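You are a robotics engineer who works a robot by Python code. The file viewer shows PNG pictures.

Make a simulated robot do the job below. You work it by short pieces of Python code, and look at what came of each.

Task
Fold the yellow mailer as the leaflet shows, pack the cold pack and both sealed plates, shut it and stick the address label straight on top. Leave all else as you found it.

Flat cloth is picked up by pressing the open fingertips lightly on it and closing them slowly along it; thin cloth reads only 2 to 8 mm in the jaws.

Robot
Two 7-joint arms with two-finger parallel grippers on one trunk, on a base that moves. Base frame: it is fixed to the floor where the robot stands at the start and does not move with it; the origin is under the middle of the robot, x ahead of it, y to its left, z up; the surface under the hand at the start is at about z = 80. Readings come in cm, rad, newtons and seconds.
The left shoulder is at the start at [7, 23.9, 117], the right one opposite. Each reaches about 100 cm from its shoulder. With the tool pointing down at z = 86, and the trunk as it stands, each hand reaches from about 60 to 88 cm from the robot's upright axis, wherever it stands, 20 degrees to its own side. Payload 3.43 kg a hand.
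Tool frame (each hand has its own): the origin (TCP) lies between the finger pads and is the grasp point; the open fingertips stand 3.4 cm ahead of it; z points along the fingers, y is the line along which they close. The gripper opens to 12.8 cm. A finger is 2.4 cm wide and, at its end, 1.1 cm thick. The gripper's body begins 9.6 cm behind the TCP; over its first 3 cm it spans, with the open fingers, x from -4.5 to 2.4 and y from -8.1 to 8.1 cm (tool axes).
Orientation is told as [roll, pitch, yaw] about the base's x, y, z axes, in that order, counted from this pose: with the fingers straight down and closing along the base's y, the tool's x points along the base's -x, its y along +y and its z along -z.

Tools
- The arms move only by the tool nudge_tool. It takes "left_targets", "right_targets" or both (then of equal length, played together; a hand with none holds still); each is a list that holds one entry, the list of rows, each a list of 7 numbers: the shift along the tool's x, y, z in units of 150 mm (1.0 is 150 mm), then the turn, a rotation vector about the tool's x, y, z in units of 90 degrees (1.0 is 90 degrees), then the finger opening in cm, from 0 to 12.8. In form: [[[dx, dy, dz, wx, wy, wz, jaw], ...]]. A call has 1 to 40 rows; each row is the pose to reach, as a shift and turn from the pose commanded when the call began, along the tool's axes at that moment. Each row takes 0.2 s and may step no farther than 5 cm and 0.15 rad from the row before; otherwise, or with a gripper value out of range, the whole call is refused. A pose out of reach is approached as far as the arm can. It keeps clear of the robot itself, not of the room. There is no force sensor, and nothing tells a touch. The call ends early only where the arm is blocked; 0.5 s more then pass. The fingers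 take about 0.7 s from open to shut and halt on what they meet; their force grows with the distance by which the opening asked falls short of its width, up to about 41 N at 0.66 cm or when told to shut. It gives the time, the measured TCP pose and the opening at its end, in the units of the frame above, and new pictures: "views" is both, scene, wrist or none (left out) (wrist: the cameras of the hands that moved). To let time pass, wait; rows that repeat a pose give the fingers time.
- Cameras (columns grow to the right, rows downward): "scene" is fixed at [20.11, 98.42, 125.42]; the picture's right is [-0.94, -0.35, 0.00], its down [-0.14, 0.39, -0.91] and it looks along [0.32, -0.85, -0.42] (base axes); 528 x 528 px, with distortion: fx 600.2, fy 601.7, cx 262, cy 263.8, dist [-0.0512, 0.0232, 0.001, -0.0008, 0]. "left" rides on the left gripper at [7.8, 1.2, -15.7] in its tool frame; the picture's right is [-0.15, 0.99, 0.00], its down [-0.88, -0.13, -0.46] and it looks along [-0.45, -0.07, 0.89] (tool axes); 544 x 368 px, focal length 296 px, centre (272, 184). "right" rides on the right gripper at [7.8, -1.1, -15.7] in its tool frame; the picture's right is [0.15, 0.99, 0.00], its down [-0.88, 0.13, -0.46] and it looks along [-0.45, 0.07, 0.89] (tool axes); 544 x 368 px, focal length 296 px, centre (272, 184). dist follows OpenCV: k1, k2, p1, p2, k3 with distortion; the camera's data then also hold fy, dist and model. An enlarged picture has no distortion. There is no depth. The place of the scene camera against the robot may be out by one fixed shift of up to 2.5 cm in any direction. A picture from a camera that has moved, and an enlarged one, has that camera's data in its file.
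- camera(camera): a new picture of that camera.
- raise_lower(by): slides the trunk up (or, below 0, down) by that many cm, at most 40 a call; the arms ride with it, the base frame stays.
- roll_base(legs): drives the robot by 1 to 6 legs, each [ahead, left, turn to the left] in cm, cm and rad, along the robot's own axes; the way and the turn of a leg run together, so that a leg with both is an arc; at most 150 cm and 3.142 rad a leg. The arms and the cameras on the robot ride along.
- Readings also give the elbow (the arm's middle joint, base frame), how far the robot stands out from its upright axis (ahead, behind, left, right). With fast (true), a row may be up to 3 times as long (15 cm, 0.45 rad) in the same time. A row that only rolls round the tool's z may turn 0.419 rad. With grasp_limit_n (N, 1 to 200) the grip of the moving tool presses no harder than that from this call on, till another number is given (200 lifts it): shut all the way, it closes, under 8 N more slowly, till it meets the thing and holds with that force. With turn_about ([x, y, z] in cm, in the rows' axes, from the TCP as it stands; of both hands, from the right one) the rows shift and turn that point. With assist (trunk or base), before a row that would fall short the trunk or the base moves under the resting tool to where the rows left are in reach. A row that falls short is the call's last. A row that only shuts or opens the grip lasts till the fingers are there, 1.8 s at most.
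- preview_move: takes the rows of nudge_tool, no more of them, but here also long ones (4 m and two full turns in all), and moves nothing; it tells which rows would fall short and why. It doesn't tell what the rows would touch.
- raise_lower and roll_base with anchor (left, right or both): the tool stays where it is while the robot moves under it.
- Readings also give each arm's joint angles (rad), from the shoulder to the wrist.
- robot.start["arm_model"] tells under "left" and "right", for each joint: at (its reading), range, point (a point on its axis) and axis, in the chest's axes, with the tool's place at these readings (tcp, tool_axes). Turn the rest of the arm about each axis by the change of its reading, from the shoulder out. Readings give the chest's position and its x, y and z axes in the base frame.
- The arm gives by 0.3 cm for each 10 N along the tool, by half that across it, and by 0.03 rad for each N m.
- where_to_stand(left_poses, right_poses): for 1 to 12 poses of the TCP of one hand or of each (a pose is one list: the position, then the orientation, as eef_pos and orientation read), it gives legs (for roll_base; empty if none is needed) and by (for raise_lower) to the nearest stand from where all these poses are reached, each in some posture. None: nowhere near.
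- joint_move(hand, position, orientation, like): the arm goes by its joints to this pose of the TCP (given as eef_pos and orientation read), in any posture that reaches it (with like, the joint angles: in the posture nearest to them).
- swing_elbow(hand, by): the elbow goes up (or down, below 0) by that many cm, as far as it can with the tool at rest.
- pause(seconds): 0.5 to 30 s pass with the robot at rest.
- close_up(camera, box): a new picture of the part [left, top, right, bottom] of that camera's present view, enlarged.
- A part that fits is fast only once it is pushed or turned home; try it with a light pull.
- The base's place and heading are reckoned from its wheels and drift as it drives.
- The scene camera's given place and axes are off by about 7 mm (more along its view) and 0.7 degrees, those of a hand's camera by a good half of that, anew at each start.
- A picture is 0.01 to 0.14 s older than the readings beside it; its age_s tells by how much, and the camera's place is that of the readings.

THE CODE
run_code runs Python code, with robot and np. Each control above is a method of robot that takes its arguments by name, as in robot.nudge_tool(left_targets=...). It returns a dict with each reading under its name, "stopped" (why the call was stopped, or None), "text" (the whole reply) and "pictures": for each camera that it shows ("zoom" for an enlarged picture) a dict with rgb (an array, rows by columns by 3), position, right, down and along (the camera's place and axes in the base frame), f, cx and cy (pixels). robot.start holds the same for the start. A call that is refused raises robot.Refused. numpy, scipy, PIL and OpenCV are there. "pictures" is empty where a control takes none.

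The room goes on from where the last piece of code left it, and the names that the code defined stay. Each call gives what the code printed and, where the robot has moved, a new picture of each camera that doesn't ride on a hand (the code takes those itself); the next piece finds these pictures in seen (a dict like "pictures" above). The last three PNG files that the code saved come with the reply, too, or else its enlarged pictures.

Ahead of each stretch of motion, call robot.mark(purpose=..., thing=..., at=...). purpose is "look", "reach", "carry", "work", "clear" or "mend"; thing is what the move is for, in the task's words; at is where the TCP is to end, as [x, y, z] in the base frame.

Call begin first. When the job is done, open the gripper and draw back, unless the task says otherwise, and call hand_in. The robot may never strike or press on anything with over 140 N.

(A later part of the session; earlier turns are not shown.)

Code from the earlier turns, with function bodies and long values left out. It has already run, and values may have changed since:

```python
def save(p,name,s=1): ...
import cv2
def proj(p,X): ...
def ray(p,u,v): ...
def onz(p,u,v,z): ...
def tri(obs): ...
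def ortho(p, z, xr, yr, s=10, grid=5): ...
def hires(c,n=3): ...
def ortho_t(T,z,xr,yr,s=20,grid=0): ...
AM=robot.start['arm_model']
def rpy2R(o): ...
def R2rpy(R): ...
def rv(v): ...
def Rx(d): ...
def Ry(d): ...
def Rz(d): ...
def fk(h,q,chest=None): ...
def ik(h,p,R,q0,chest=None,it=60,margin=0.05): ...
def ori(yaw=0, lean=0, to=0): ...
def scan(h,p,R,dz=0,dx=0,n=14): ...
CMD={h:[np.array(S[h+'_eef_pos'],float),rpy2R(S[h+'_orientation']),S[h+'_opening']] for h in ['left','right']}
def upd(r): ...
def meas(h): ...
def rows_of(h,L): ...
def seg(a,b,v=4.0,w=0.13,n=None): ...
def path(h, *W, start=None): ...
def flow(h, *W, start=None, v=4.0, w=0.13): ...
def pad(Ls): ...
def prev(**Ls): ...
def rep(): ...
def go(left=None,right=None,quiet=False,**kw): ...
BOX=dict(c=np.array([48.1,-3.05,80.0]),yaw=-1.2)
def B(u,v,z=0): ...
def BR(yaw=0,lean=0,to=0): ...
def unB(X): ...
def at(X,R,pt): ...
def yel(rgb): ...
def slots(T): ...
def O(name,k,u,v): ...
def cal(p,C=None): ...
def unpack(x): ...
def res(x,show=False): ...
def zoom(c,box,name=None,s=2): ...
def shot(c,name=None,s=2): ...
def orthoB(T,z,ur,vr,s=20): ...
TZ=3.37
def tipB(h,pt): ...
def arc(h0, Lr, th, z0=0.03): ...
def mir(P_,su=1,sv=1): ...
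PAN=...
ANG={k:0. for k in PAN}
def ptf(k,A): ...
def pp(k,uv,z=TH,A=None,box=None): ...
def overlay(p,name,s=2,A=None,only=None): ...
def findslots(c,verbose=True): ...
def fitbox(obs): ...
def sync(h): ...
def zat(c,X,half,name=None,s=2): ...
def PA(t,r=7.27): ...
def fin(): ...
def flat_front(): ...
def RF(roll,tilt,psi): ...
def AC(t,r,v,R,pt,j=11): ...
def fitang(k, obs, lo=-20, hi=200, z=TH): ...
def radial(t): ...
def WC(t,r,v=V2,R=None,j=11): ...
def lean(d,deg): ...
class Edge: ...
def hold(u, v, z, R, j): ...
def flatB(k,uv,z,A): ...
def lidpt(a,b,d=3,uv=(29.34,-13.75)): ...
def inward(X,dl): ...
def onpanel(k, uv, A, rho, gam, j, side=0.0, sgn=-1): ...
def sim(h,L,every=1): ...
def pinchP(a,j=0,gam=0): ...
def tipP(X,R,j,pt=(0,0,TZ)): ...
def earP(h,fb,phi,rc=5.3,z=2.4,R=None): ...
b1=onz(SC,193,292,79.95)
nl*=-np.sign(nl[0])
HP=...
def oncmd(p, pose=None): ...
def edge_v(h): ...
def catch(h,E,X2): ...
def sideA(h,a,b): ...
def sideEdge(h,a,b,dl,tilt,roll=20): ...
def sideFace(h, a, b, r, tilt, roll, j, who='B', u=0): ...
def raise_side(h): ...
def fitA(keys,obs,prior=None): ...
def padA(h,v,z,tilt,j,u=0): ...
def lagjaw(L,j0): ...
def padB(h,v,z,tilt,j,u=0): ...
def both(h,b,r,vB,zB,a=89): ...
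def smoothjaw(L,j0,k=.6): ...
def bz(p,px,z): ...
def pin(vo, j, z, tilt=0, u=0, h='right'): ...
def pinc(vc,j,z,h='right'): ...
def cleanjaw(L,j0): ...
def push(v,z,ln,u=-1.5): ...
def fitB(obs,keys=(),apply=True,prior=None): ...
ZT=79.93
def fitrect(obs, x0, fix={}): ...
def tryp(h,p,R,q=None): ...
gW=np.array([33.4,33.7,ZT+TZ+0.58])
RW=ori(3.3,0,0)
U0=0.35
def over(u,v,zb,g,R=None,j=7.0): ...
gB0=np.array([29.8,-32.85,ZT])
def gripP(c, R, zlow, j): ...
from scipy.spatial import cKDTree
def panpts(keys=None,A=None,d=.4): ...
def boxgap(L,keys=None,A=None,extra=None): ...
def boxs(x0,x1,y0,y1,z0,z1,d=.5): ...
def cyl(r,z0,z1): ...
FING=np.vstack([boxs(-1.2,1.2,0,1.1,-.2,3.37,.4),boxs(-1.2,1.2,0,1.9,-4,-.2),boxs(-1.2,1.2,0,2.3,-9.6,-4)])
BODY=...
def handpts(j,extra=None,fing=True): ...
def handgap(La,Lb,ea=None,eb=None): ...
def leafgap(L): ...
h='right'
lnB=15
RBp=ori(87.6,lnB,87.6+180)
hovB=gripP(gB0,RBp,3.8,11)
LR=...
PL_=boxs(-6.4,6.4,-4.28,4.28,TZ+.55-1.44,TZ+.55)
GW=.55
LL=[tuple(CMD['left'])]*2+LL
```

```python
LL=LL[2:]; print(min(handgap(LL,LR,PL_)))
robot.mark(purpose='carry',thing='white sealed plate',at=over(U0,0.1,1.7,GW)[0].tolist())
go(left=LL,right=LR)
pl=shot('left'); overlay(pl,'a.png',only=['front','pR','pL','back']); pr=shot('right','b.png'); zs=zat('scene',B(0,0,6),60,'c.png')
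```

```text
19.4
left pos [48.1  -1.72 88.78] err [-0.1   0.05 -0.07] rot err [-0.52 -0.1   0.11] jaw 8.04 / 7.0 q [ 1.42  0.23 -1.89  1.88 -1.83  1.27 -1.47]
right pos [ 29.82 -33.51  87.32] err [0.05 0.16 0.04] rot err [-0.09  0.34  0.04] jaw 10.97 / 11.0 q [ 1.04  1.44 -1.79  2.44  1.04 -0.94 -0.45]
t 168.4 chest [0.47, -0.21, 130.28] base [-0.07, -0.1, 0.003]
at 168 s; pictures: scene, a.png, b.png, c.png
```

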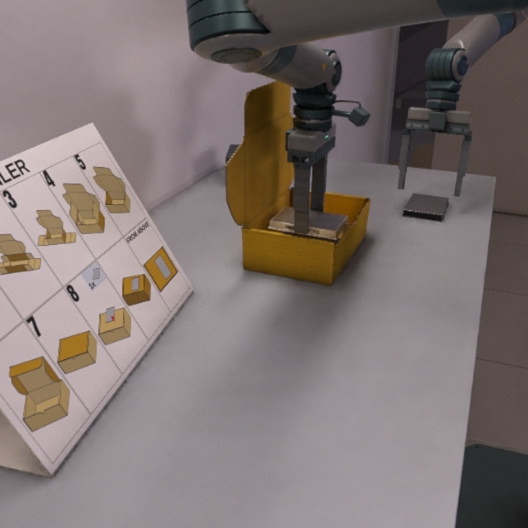

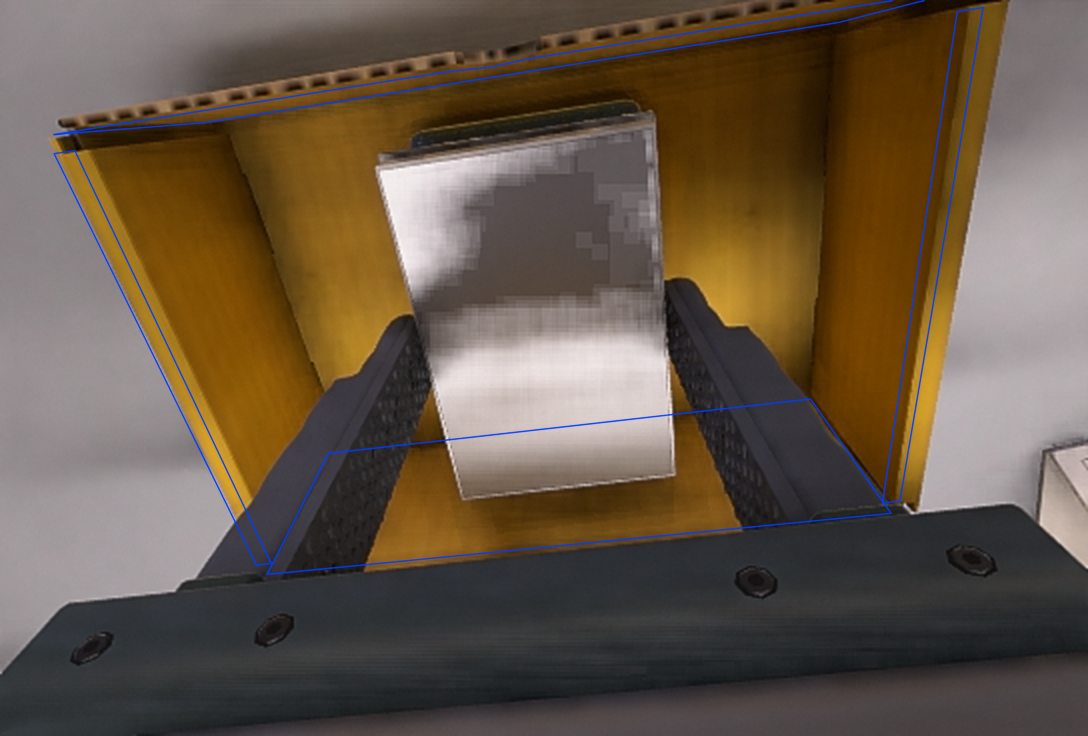

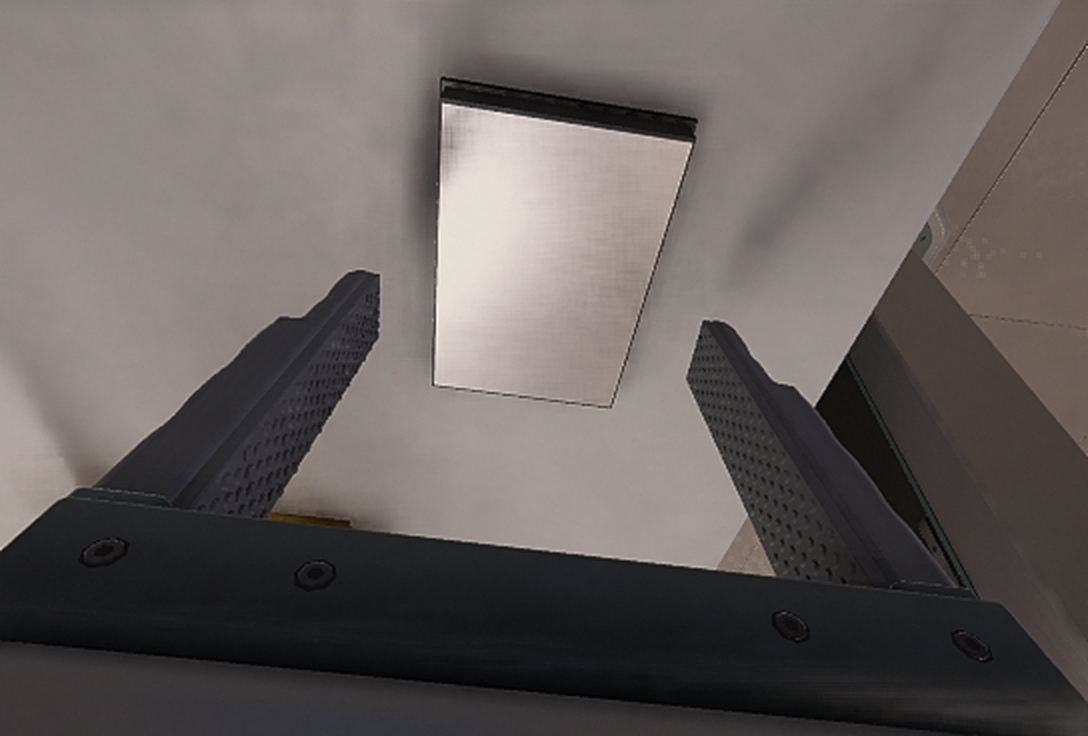

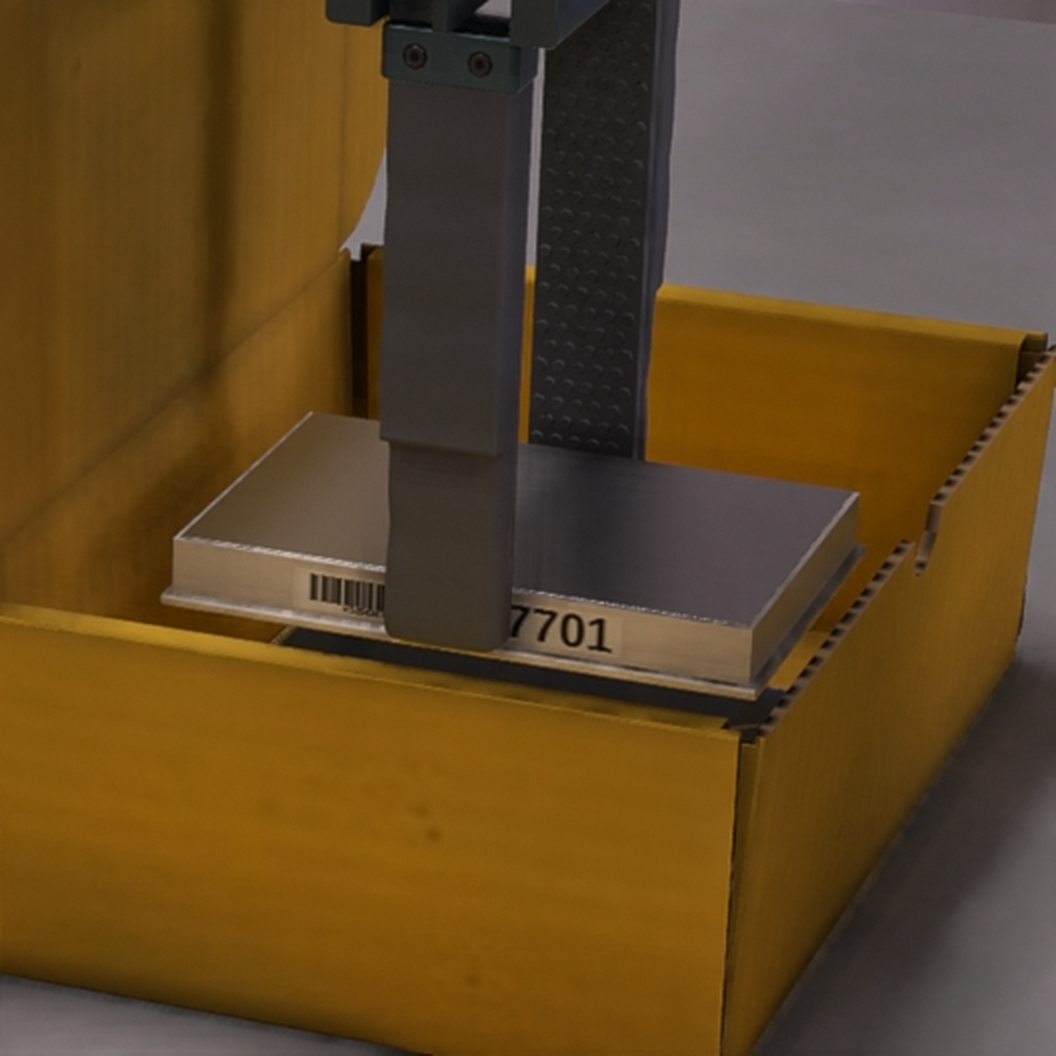

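```python
prc=oncmd(pr)
ob2=[(prc,(-1,-1),'t',(441,101)),(prc,(-1,1),'t',(695,140)),(prc,(1,1),'t',(612,408)),(prc,(1,-1),'t',(432,386)),(prc,(-1,-1),'f',(442,77)),(prc,(-1,1),'f',(697,119))]
PB2=fitrect(ob2,[29.8,-33,87.6,12.3,8.1,1.44,ZT],{'zt':ZT})
gB0=np.array([PB2['x'],PB2['y'],ZT]); RBp=ori(PB2['yaw'],lnB,PB2['yaw']+180)
GB=.42
if np.hypot(*(gB0[:2]-[29.8,-32.85]))<.8:
    LR=[gripP(gB0,RBp,2.2,11),gripP(gB0,RBp,.95,10.5),gripP(gB0,RBp,GB,10),gripP(gB0,RBp,GB,9.2),gripP(gB0,RBp,GB,7)]
    LL=[over(U0,.1,3.2,.58),over(U0,.1,2.2,.58),over(U0,.1,1.75,.58),over(U0,.1,1.62,.58),over(U0,.1,1.62,.58,j=9.8)]
    go(left=LL,right=LR)
    pl=shot('left','a.png'); pr=shot('right','b.png')
```

```text
{'x': 29.84, 'y': -32.9, 'yaw': 87.75, 'L': 12.31, 'W': 8.11, 'H': 1.42, 'zt': 79.93} [-0.04 -0.03  0.02  0.04 -0.02  0.03  0.06 -0.03 -0.04  0.    0.02  0.  ]
left pos [48.21 -1.7  85.58] err [0.01 0.07 0.08] rot err [-0.12 -0.05  0.11] jaw 9.86 / 9.8 q [ 1.37  0.22 -1.92  1.82 -1.87  1.25 -1.49]
right pos [ 29.77 -33.49  83.92] err [-0.04  0.23  0.02] rot err [-0.16  0.12 -0.06] jaw 8.04 / 7 q [ 0.98  1.39 -1.81  2.37  0.96 -0.88 -0.43]
t 170.4 chest [0.45, -0.2, 130.28] base [-0.07, -0.1, 0.003]
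at 170 s; pictures: scene, a.png, b.png
```

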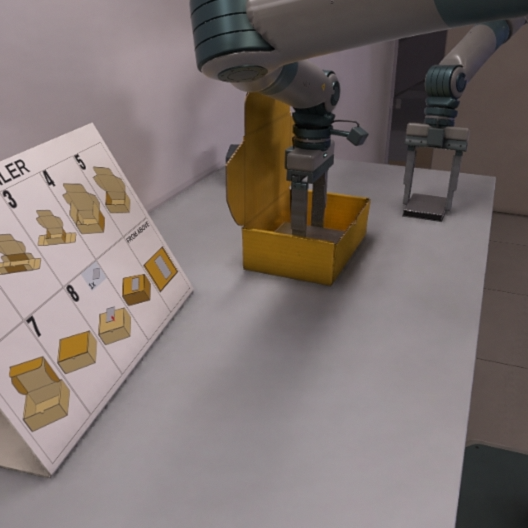

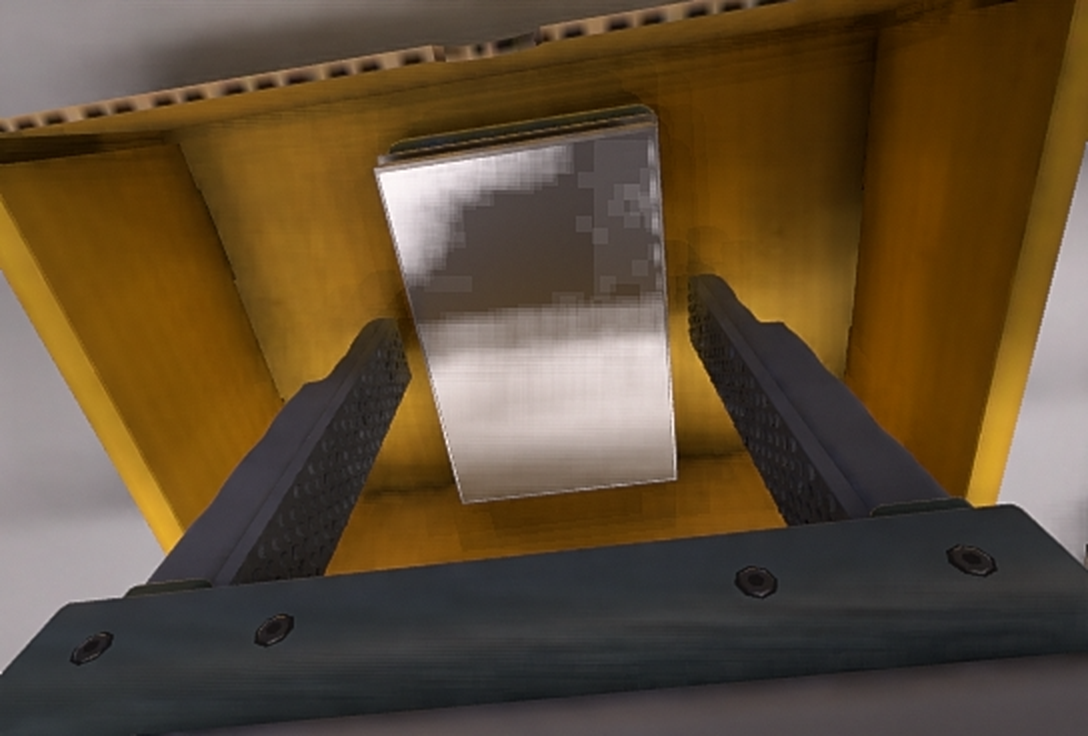

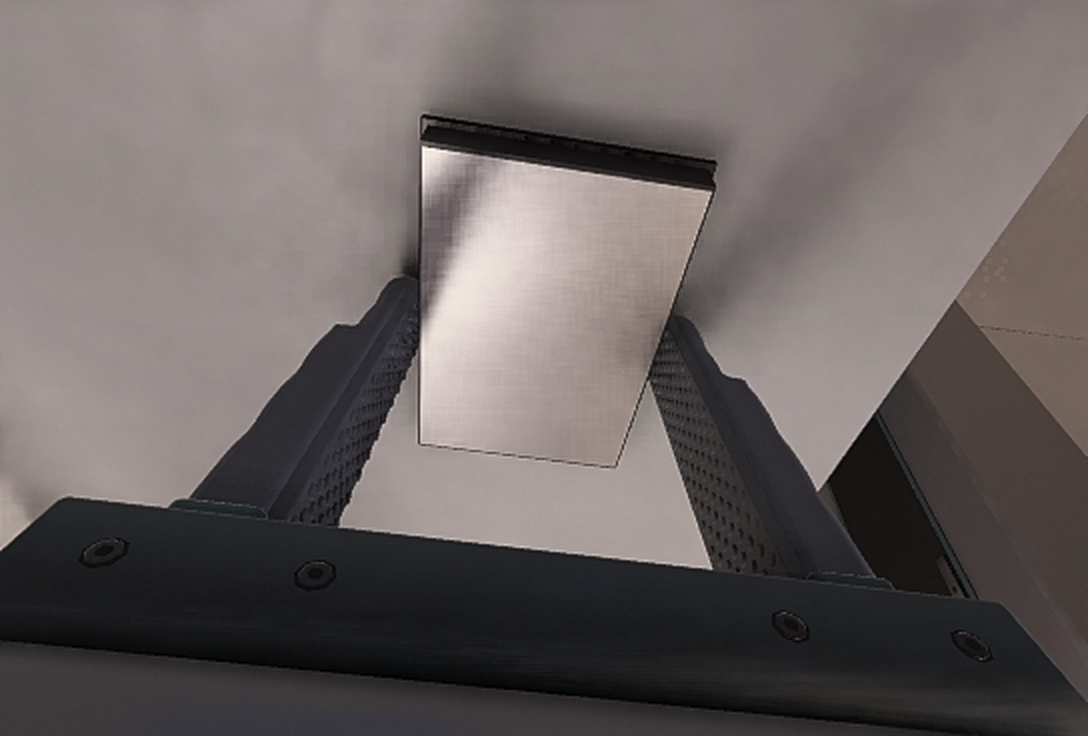

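```python
print({k:PAN[k][:3] for k in ('back','lid','tuck','dL','dR')})
print(np.round(AM['left']['range'],2).tolist(), np.round(AM['right']['range'],2).tolist())
Rb=lambda: Rz(BOX['yaw'])
def flapP(h,a,j,s=5.0,l=10.55,A=None):
    # pinch on a dust flap from above (along the lid), flap at angle a; tips at l along the lid
    sg=1 if h=='left' else -1; k='dL' if sg>0 else 'dR'; A=dict(A or ANG); A[k]=a; Rp,t=ptf(k,A)
    X=Rp@[15.42+l,sg*(11.05+s),.125]+t; z=-Rp[:,0]; x=-Rp[:,1]; R=Rb()@np.c_[x,np.cross(z,x),z]
    return (at(B(*X),R,[0,0,TZ]),R,j)
for h in ('left','right'):
    L=flow(h,flapP(h,0,4))+[flapP(h,a,0) for a in range(7,141,7)]
    print(h,unB(L[-21][0]).round(1),L[-21][1].round(1).tolist()); sim(h,L,4)
```

```text
{'back': ('base', (7.88, 0), (0, -1)), 'lid': ('back', (15.42, 0), (0, -1)), 'tuck': ('lid', (30.95, 0), (0, -1)), 'dL': ('lid', (0, 11.05), (1, 0)), 'dR': ('lid', (0, -11.05), (-1, 0))}
[[-1.15, 2.97], [-0.4, 2.57], [-2.57, 2.57], [0.03, 2.51], [-2.86, 2.86], [-2.01, 2.01], [-3.0, 3.0]] [[-1.15, 2.97], [-0.4, 2.57], [-2.57, 2.57], [0.03, 2.51], [-2.86, 2.86], [-2.01, 2.01], [-3.0, 3.0]]
left [ 8.4 16.  21.6] [[-0.0, -1.0, -0.0], [-1.0, 0.0, 0.0], [0.0, 0.0, -1.0]]
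0 err 0.001 q [ 1.38  0.25 -1.9   1.83 -1.85  1.27 -1.4 ] elbow [ 48.42  31.41 121.32] wrist [ 0.98  1.32 30.4 ]
4 err 0.000 q [ 1.43  0.37 -1.82  1.88 -1.78  1.33 -1.03] elbow [ 47.63  36.64 123.95] wrist [ 3.52  6.19 35.33]
8 err 0.000 q [ 1.49  0.49 -1.75  1.89 -1.7   1.39 -0.67] elbow [ 46.26  41.2  126.68] wrist [ 6.07 11.11 40.25]
12 err 0.000 q [ 1.56  0.59 -1.7   1.87 -1.61  1.45 -0.32] elbow [ 44.54  44.98 129.4 ] wrist [ 8.6  16.05 45.17]
16 err 0.000 q [ 1.55  0.59 -1.69  1.94 -1.62  1.46  0.23] elbow [ 44.34  45.31 129.21] wrist [ 6.25 15.46 45.19]
20 err 0.000 q [ 1.54  0.57 -1.68  1.99 -1.64  1.47  0.79] elbow [ 44.81  44.46 128.9 ] wrist [ 4.46 13.85 45.21]
24 err 0.000 q [ 1.53  0.53 -1.67  2.   -1.64  1.48  1.34] elbow [ 45.71  42.66 128.51] wrist [ 3.63 11.57 45.22]
28 err 0.000 q [ 1.52  0.47 -1.65  1.97 -1.64  1.49  1.85] elbow [ 46.7   40.42 128.09] wrist [ 3.97  9.18 45.21]
32 err 0.000 q [ 1.51  0.42 -1.64  1.9  -1.64  1.5   2.32] elbow [ 47.47  38.34 127.71] wrist [ 5.39  7.22 45.2 ]
right [  8.4 -16.   21.6] [[-0.0, -1.0, -0.0], [-1.0, 0.0, 0.0], [0.0, 0.0, -1.0]]
0 err 0.000 q [ 1.04  1.33 -1.77  2.37  1.04 -0.98 -0.4 ] elbow [ 18.38 -64.7  123.  ] wrist [-14.   -36.13  28.89]
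4 err 0.000 q [ 1.28  1.02 -1.64  2.25  1.29 -1.32 -0.27] elbow [ 31.33 -58.59 122.97] wrist [ -2.7  -26.11  37.19]
8 err 0.000 q [ 1.47  0.7  -1.58  1.93  1.48 -1.53 -0.29] elbow [ 41.81 -48.94 126.88] wrist [  8.6  -16.05  45.17]
12 err 0.000 q [ 1.46  0.7  -1.57  2.01  1.47 -1.54  0.26] elbow [ 41.59 -49.18 126.46] wrist [  6.25 -15.46  45.19]
16 err 0.000 q [ 1.44  0.68 -1.56  2.06  1.46 -1.56  0.82] elbow [ 42.16 -48.29 125.9 ] wrist [  4.46 -13.85  45.21]
20 err 0.000 q [ 1.43  0.63 -1.54  2.07  1.45 -1.58  1.37] elbow [ 43.26 -46.48 125.26] wrist [  3.63 -11.57  45.22]
24 err 0.000 q [ 1.41  0.57 -1.52  2.03  1.45 -1.6   1.88] elbow [ 44.46 -44.26 124.63] wrist [ 3.97 -9.18 45.21]
28 err 0.000 q [ 1.4   0.52 -1.5   1.97  1.44 -1.62  2.35] elbow [ 45.42 -42.23 124.07] wrist [ 5.39 -7.22 45.2 ]
at 170 s; pictures: none, as the robot has not moved
```

```python
RBq=BR(0,lnB,180)
def bp(c,yaw,j=7): return gripP(np.array(c,float),ori(yaw,lnB,yaw+180),GB,j)
yb=BOX['yaw']
LR=flow('right',bp(gB0+[.2,0,2],PB2['yaw']),bp([35,-31,ZT+6.0],72),bp([42.5,-21.5,ZT+9.8],35),bp(B(-1,-8,10.2),yb+8),bp(B(U0,-1,8.8),yb),bp(B(U0,0.1,5.5),yb),v=3.6)
p0,R0_,_=CMD['right']; PLB=((boxs(-6.4,6.4,-4.28,4.28,0,1.44)@Rz(PB2['yaw']).T+gB0)-p0)@R0_
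hovL=flapP('left',0,4,l=15.6)
LL=flow('left',over(U0,.1,5,.58,j=9.8),over(0,2,10,.58,ori(3,0,0),9.8),(B(1.0,10,20),ori(36,0,0),6),(B(5,15,26),ori(68,0,0),4),hovL,v=3.7)
print(len(LR),len(LL)); print(boxgap([(p,R,8.1) for p,R,j in LR],extra=PLB)); print(boxgap(LL)); print(handgap(LL,LR,None,PLB)); print(leafgap(LL))
prev(right=LR,left=LL)
```

```text
15 14
[13.8, 12.8, 11.0, 8.6, 6.3, 4.5, 2.9, 2.1, 2.2, 2.3, 2.4, 2.3, 1.7, 1.5, 1.4]
[1.6, 3.4, 3.6, 3.3, 3.0, 2.3, 1.4, 1.3, 1.4, 1.3, 1.1, 1.1, 1.7, 2.8]
[22.1, 21.9, 22.4, 22.9, 22.8, 22.6, 20.8, 18.9, 17.2, 15.4, 13.2, 10.1, 8.0, 8.1, 8.5]
12.772001871020004
preview 15 every row is in reach
at 170 s; pictures: scene
```

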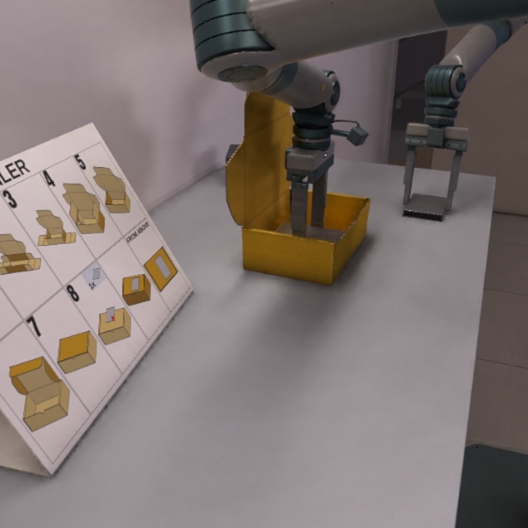

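```python
LL=flow('left',over(U0,.1,5,.58,j=9.8),over(-.2,2,10,.58,ori(3,0,0),9.8),(B(-.3,10,20),ori(34,0,0),6),(B(3.3,15.5,26.8),ori(66,0,0),4),hovL,v=3.7)
print(boxgap(LL),min(handgap(LL,LR,None,PLB)))
robot.mark(purpose='carry',thing='black sealed plate',at=bp(B(U0,.1,3.17),yb)[0].tolist())
go(left=LL,right=LR)
pl=shot('left'); overlay(pl,'a.png',only=['lid','dL','tuck','pL']); pr=shot('right','b.png'); zs=zat('scene',B(0,0,12),100); overlay(zs,'c.png',only=['lid','dL','tuck','pL','front'])
```

```text
[1.6, 3.5, 3.8, 3.7, 3.6, 3.3, 2.7, 2.8, 3.2, 3.1, 2.9, 2.0, 1.9, 2.8] 7.6
left pos [ 56.73  13.95 106.67] err [-0.16  0.09  0.12] rot err [-0.07 -0.27 -0.22] jaw 4.03 / 4.0 q [ 1.68  0.6  -1.72  1.9  -1.51  1.46 -0.32]
right pos [47.48 -1.59 89.28] err [ 0.1   0.15 -0.12] rot err [-0.28 -0.06  0.04] jaw 8.03 / 7.0 q [ 1.06  0.34 -1.55  2.1   0.81 -1.73  1.73]
t 174.8 chest [0.62, 0.0, 130.45] base [-0.07, -0.1, 0.003]
at 175 s; pictures: scene, a.png, b.png, c.png
```

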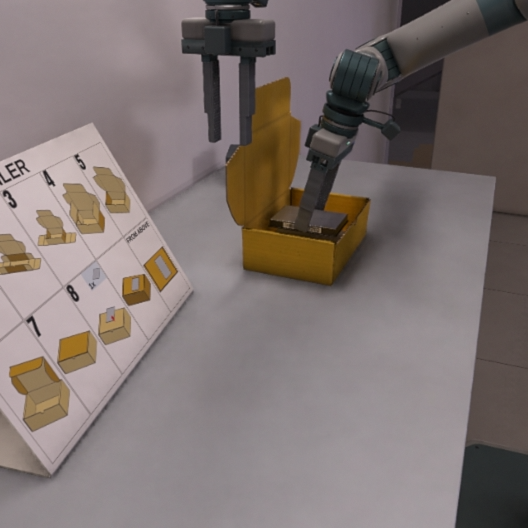

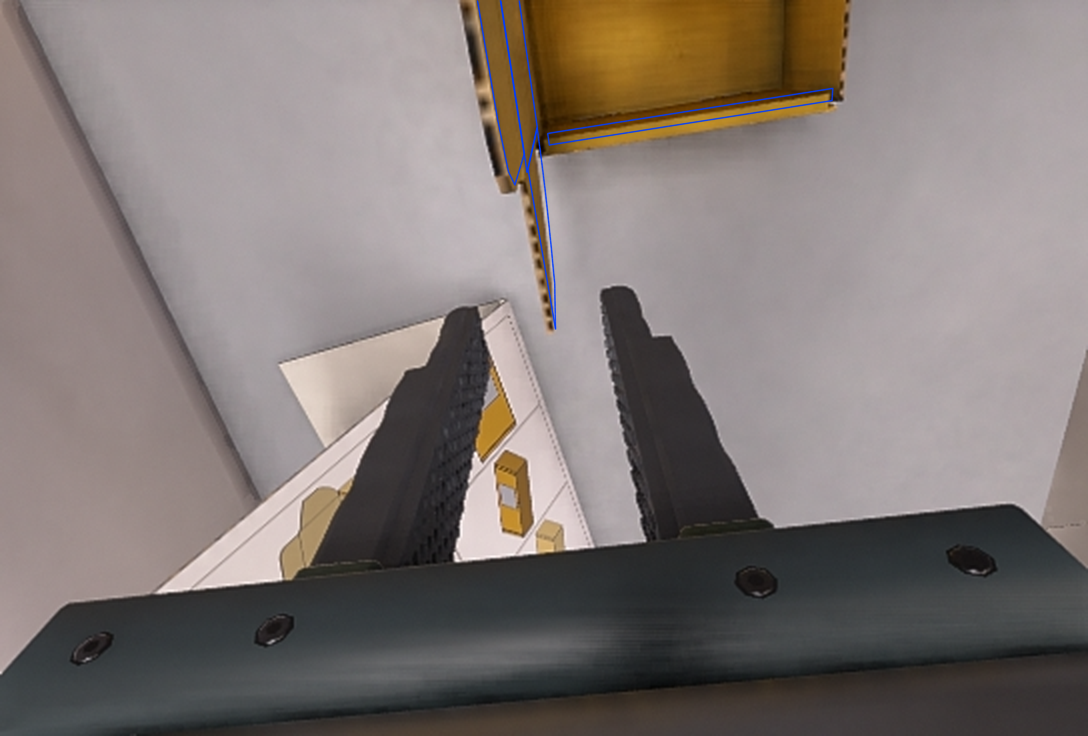

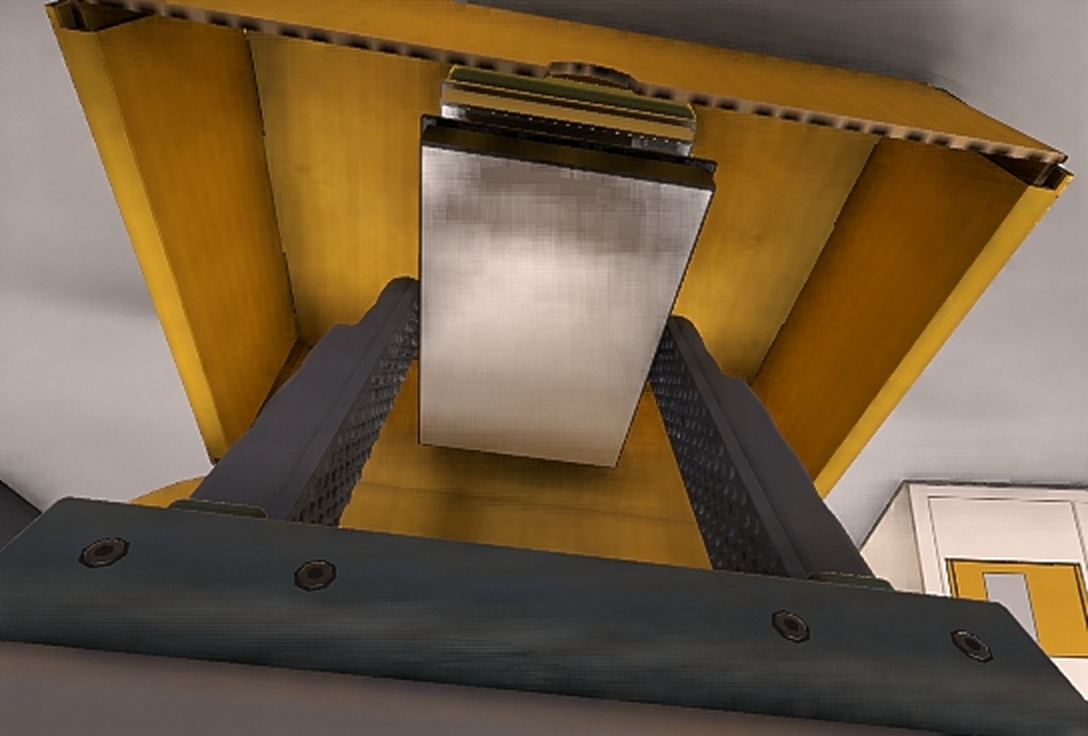

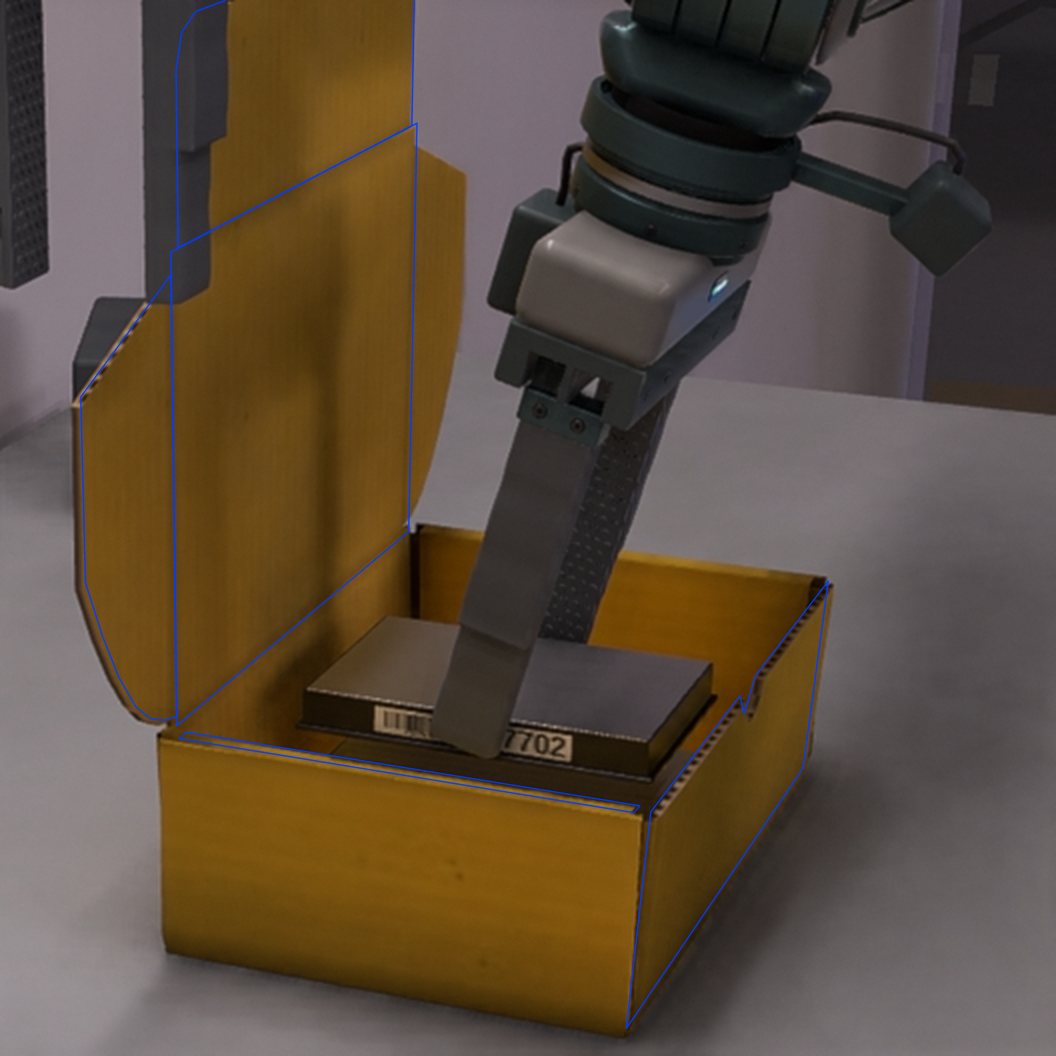

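```python
LR=[bp(B(U0,.1,z),yb) for z in (4.2,3.45,3.2)]+[bp(B(U0,.1,3.2),yb,9.8)]
go(right=LR)
pr=shot('right','a.png')
hovR=flapP('right',0,4,l=15.6)
LR=flow('right',bp(B(U0,0,6),yb,9.8),gripP(B(0,-2,10.5),ori(4,12,184),GB,9.8),(B(-.3,-10,20),ori(34,6,200),6),(B(3.3,-15.5,26.8),ori(66,1,200),4),hovR,v=3.7)
g1=boxgap(LR); g2=handgap([tuple(CMD['left'])],LR); print(g1,g2)
if min(g1)>1.2 and min(g2)>4 and prev(right=LR):
    robot.mark(purpose='reach',thing="lid's dust flaps",at=flapP('right',0,4)[0].tolist())
    go(right=LR)
    pr2=shot('right'); overlay(pr2,'b.png',only=['lid','dR','tuck','pR']); zs=zat('scene',B(0,0,12),100,'c.png')
```

```text
left pos [ 56.75  13.96 106.66] err [-0.14  0.1   0.11] rot err [-0.07 -0.27 -0.22] jaw 4.03 / 4.0 q [ 1.68  0.59 -1.72  1.9  -1.51  1.46 -0.32]
right pos [47.37 -1.57 87.08] err [-0.01  0.17 -0.02] rot err [-0.39  0.06  0.01] jaw 9.86 / 9.8 q [ 1.03  0.34 -1.57  2.06  0.77 -1.7   1.71]
t 175.9 chest [0.61, 0.01, 130.45] base [-0.07, -0.1, 0.003]
[5.3, 4.6, 5.2, 5.5, 5.2, 4.8, 4.6, 4.2, 3.4, 3.1, 2.9, 2.3, 2.1, 2.8] [8.1, 7.6, 7.8, 8.6, 9.7, 10.8, 11.8, 12.8, 13.6, 14.2, 14.4, 14.5, 14.7, 14.6]
preview 14 every row is in reach
left pos [ 56.77  14.01 106.65] err [-0.12  0.15  0.1 ] rot err [ 0.05 -0.27 -0.22] jaw 4.03 / 4.0 q [ 1.68  0.6  -1.72  1.9  -1.51  1.46 -0.32]
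right pos [ 55.57 -18.21 106.46] err [-0.11  0.01 -0.09] rot err [ 0.06  0.19 -0.28] jaw 3.97 / 4.0 q [ 1.44  0.69 -1.39  1.96  1.52 -1.7  -0.28]
t 179.9 chest [0.41, 0.11, 130.34] base [-0.07, -0.1, 0.003]
at 180 s; pictures: scene, a.png, b.png, c.png
```

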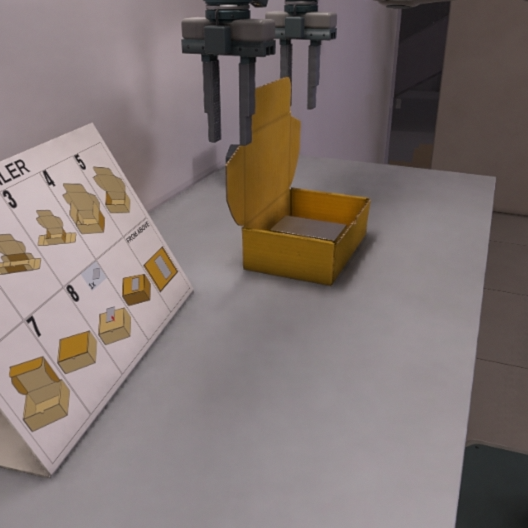

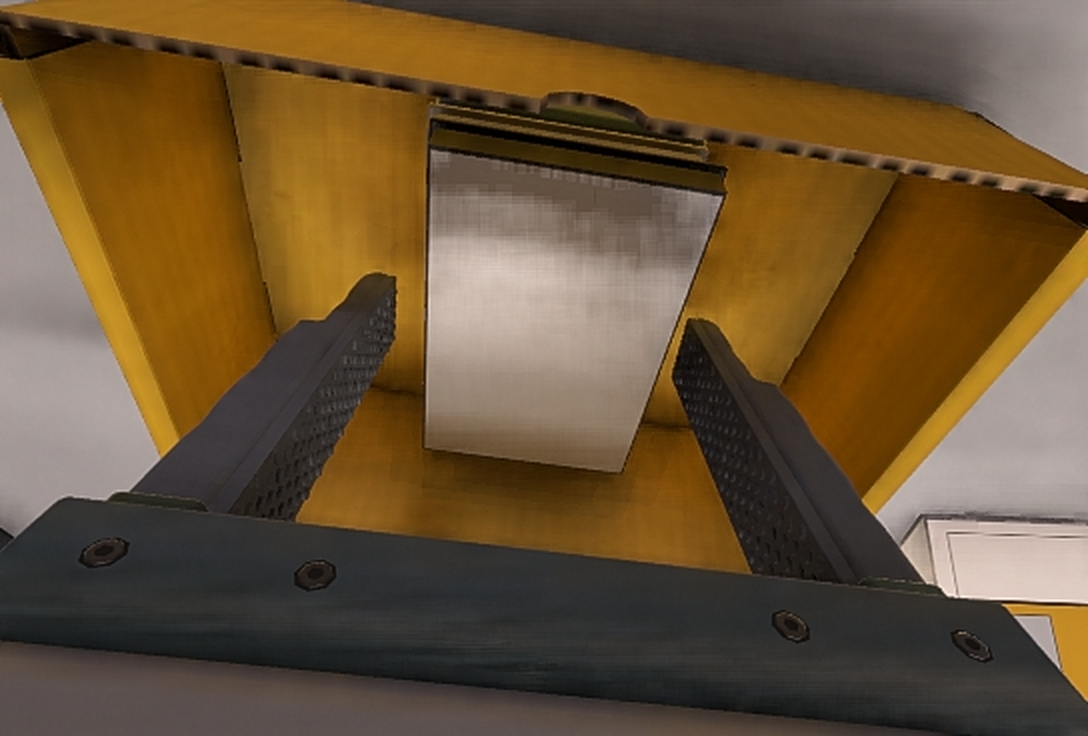

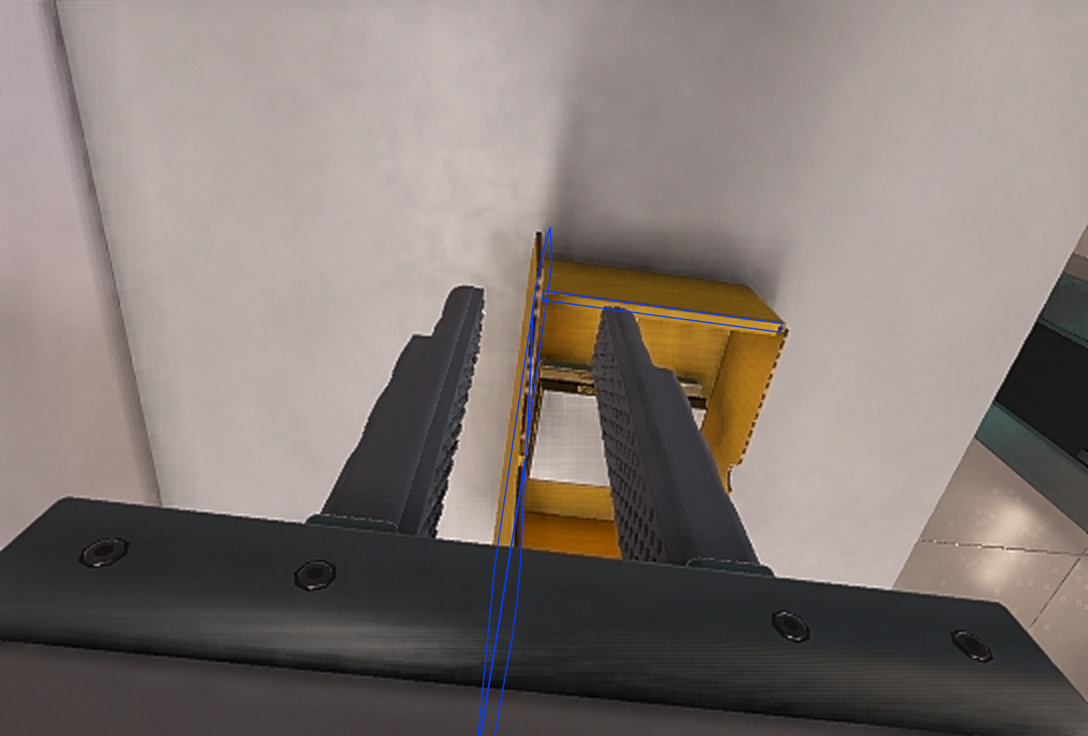

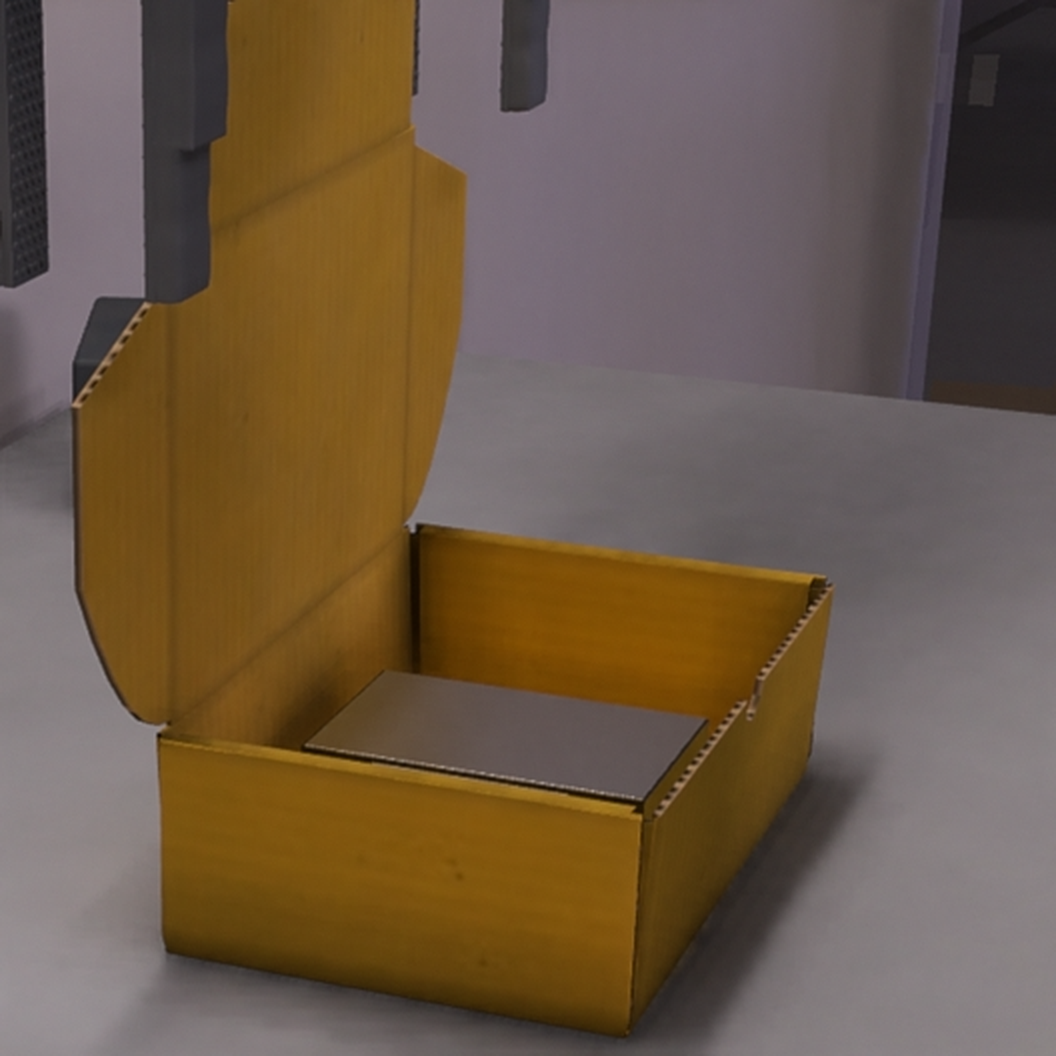

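```python
zl=oncmd(zat('left',pp('dL',(28.1,14.5))[0],100)); overlay(zl,'a.png',only=['lid','dL','tuck','sL'])
zr=oncmd(zat('right',pp('dR',(28.1,-14.5))[0],100)); overlay(zr,'b.png',only=['lid','dR','sR'])
```

```text
at 180 s; pictures: a.png, b.png
```

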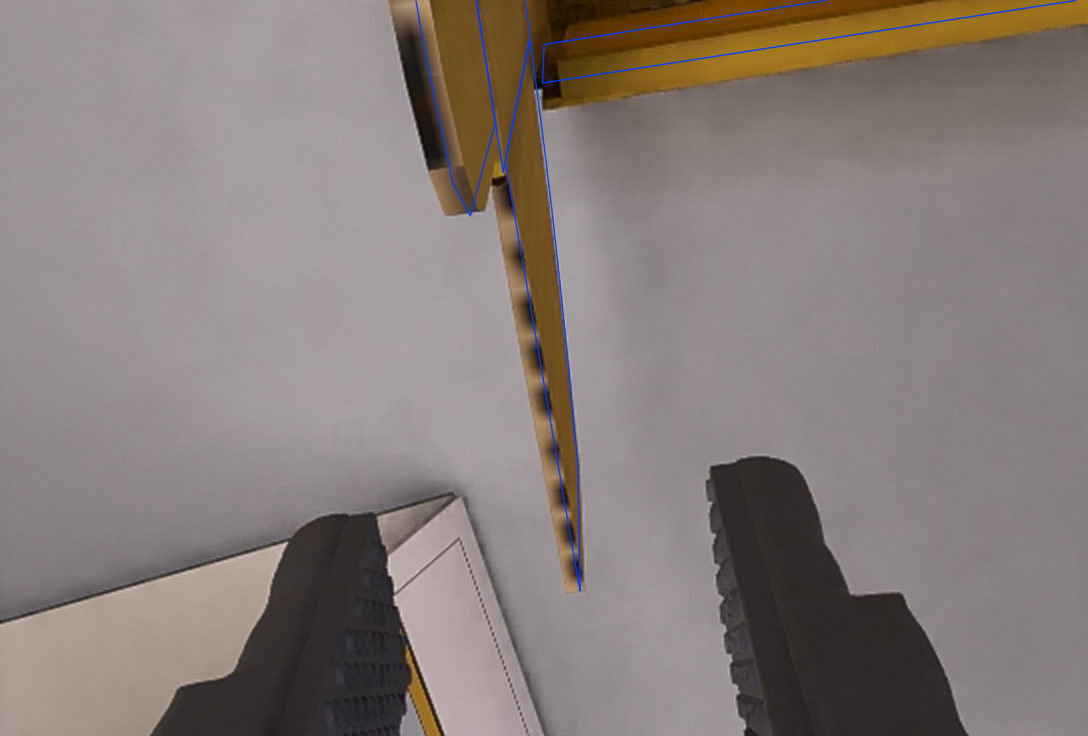

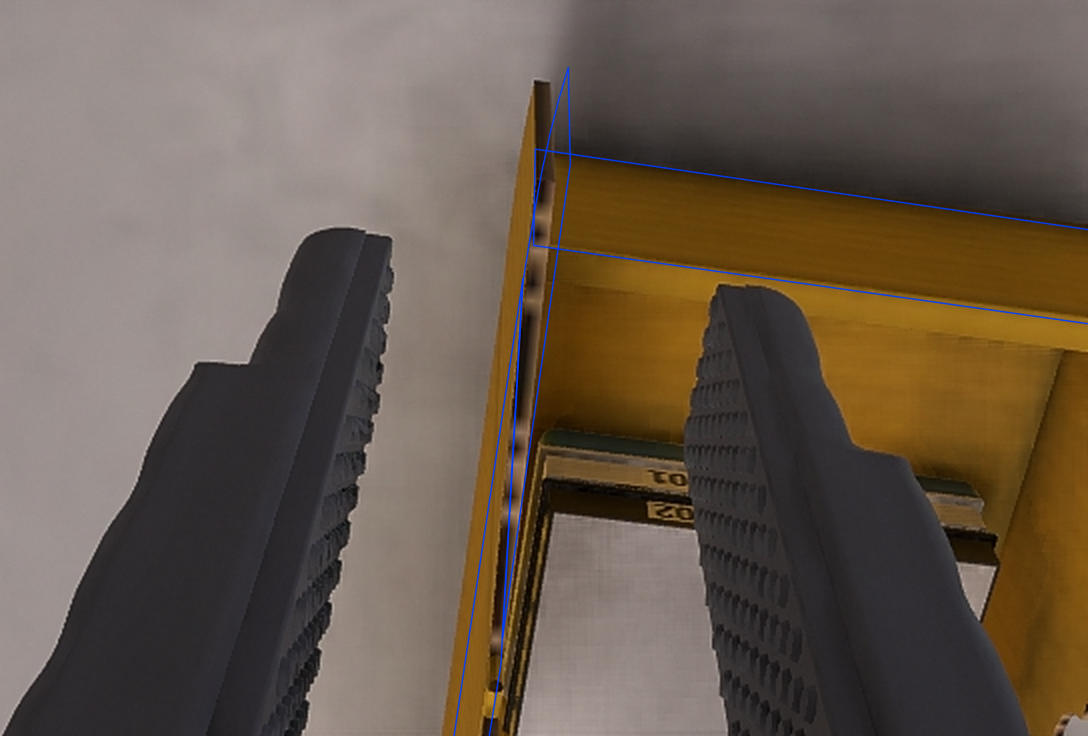

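```python
obs=[(zl,'dL',(28.1,17.62,.25),(585,591)),(zl,'dL',(30.25,11.1,.25),(509,184)),(zl,'sL',(8.03,19.7,0),(543,110)),(zr,'dR',(22.4,-17.62,.25),(550,82)),(zr,'dR',(28.1,-17.62,.25),(555,180)),(zr,'dR',(30.25,-11.1,.25),(504,683)),
     (oncmd(pr2),'sR',(-8.03,-19.7,0),(783,323)),(oncmd(pl),'sL',(-8.03,19.7,0),(837,105))]
fitB(obs,('back','lid','dR'),prior=lambda A:[(A['back']-87)/10,A['dR']/30])
def arc(a0,a1,st=8.4):
    n=int(np.ceil(abs(a1-a0)/st)); return list(np.linspace(a0,a1,n+1)[1:])
AM_=140; AR_=92
aL=arc(0,AM_)+arc(AM_,AR_); aL+= [AR_]*6
aR=arc(0,AR_,5.5)+arc(AR_,AM_)+arc(AM_,AR_)
print(np.round(aL),np.round(aR))
FL=[flapP('left',a,0) for a in aL]; FR=[flapP('right',a,0) for a in aR]
print(handgap(FL,FR)); print(boxgap(FL,['lid','tuck'])); print(boxgap(FR,['lid','tuck']),leafgap(FL))
```

```text
[48.03 -1.72 -1.52 86.91  3.31  0.33] res cm [ 0.13  0.19  0.13  0.01  0.03 -0.04  0.02 -0.06 -0.01 -0.02 -0.17 -0.53  0.01  0.05 -0.03  0.21 -0.01  0.01]
[  8.  16.  25.  33.  41.  49.  58.  66.  74.  82.  91.  99. 107. 115. 124. 132. 140. 132. 124. 116. 108. 100.  92.  92.  92.  92.  92.  92.  92.] [  5.  11.  16.  22.  27.  32.  38.  43.  49.  54.  60.  65.  70.  76.  81.  87.  92. 100. 108. 116. 124. 132. 140. 132. 124. 116. 108. 100.  92.]
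[14.3, 13.9, 13.7, 13.8, 14.0, 14.3, 14.8, 14.6, 13.4, 12.3, 11.1, 9.6, 8.3, 7.2, 6.5, 6.1, 5.2, 4.9, 4.5, 3.7, 4.5, 3.2, 1.4, 3.6, 5.6, 6.2, 6.8, 7.5, 8.4]
[3.8, 3.8, 3.8, 3.8, 3.7, 3.6, 3.5, 3.4, 3.3, 3.1, 2.8, 1.9, 1.3, 1.1, 1.1, 1.1, 0.7, 1.1, 1.1, 1.2, 1.2, 1.8, 2.6, 2.6, 2.6, 2.6, 2.6, 2.6, 2.6]
[2.9, 2.9, 2.9, 2.9, 2.9, 2.8, 2.8, 2.8, 2.7, 2.7, 2.6, 2.5, 2.4, 2.3, 2.2, 2.1, 2.1, 1.8, 1.2, 1.2, 1.1, 1.1, 0.7, 1.1, 1.1, 1.2, 1.2, 1.8, 2.1] 12.86389111688456
at 180 s; pictures: none, as the robot has not moved
```

```python
obs.pop(5)
fitB(obs,('back','lid','dR'),prior=lambda A:[(A['back']-87)/10,A['dR']/30])
aL=arc(0,AM_)+arc(AM_,82); aL+=[82,84,86,88,90,92]
aR=arc(0,AR_,5.2)+arc(AR_,AM_)+arc(AM_,AR_)
FL=[flapP('left',a,0) for a in aL]; FR=[flapP('right',a,0) for a in aR]
print(len(FL),len(FR),handgap(FL,FR))
i=int(np.argmin(handgap(FL,FR))); Pa=FL[i][0]+handpts(0)@FL[i][1].T; Pb=FR[i][0]+handpts(0)@FR[i][1].T; d,k=cKDTree(Pa).query(Pb); m=d.argmin(); print(handpts(0)[k[m]],handpts(0)[m])
DL=[flapP('left',0,4,l=13),flapP('left',0,3,l=11.2),flapP('left',0,2),flapP('left',0,0)]; DR=[flapP('right',0,4,l=13),flapP('right',0,3,l=11.2),flapP('right',0,2),flapP('right',0,0)]
prev(left=DL+FL,right=DR+FR)
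```

```text
[48.06 -1.79 -1.33 86.81  2.97  1.78] res cm [ 0.04  0.17  0.   -0.01  0.04 -0.08  0.04 -0.08 -0.03 -0.06 -0.03 -0.04 -0.01  0.09 -0.02  0.06]
30 30 [14.3, 13.9, 13.8, 13.8, 14.0, 14.4, 14.9, 14.9, 13.7, 12.7, 11.4, 9.9, 8.6, 7.6, 6.9, 6.5, 5.7, 5.7, 5.3, 4.6, 4.7, 5.4, 3.6, 2.4, 4.0, 6.0, 6.6, 7.1, 7.7, 8.4]
[ -1.6   6.6 -15.3] [ 11.   3. -15.]
preview 34 every row is in reach
at 180 s; pictures: scene
```

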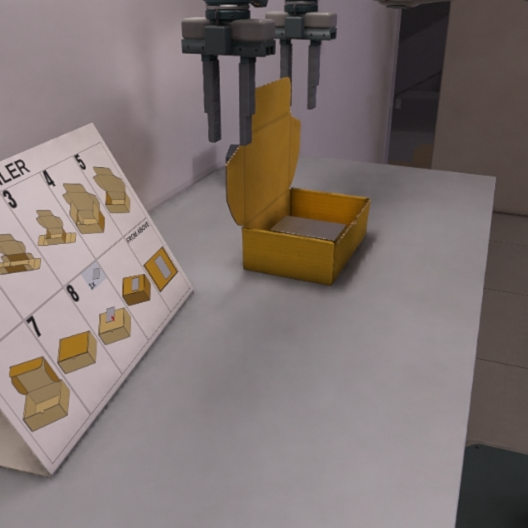

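```python
robot.mark(purpose='reach',thing="lid's dust flaps",at=DR[-1][0].tolist())
go(left=DL,right=DR,grasp_limit_n=32)
if meas('left')[2]<.5 and meas('right')[2]<.5:
    aL=arc(0,AM_)+[AM_]+arc(AM_,82); aL+=[82,83,85,87,89,91,92]
    aR=arc(0,AR_,4.9)+arc(AR_,AM_)+[AM_]+arc(AM_,AR_)
    FL=[flapP('left',a,0) for a in aL]; FR=[flapP('right',a,0) for a in aR]
    print(len(FL),len(FR),min(handgap(FL,FR)))
    robot.mark(purpose='work',thing="lid's dust flaps",at=FR[-1][0].tolist())
    go(left=FL+[flapP('left',92,2.6)],right=FR+[flapP('right',92,2.6)])
    ANG.update(dL=92,dR=92)
    pl=oncmd(shot('left')); overlay(pl,'a.png',only=['lid','dL','pL']); pr=oncmd(shot('right')); overlay(pr,'b.png',only=['lid','dR','pR']); zs=zat('scene',B(0,0,14),100,'c.png')
```

```text
left pos [ 56.72  14.21 101.64] err [-0.06  0.15  0.14] rot err [-0.11  0.01  0.03] jaw 0.19 / 0 q [ 1.6   0.6  -1.75  1.9  -1.6   1.41 -0.29]
right pos [ 56.05 -17.9  101.38] err [ 0.02  0.13 -0.12] rot err [-0.17  0.12  0.09] jaw 0.18 / 0 q [ 1.36  0.68 -1.43  1.94  1.42 -1.64 -0.31]
t 181.8 chest [0.4, 0.11, 130.34] base [-0.07, -0.1, 0.003]
32 32 2.4
left pos [ 51.58   9.18 101.5 ] err [-0.09  0.17 -0.02] rot err [-0.01  0.01 -0.12] jaw 2.58 / 2.6 q [ 1.56  0.52 -1.72  2.02 -1.65  1.43  1.52]
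right pos [ 51.09 -12.61 101.38] err [-0.07  0.13 -0.14] rot err [0.08 0.23 0.01] jaw 2.57 / 2.6 q [ 1.32  0.6  -1.43  2.06  1.39 -1.67  1.5 ]
t 188.9 chest [0.5, -0.09, 131.31] base [-0.07, -0.1, 0.003]
at 189 s; pictures: scene, a.png, b.png, c.png
```

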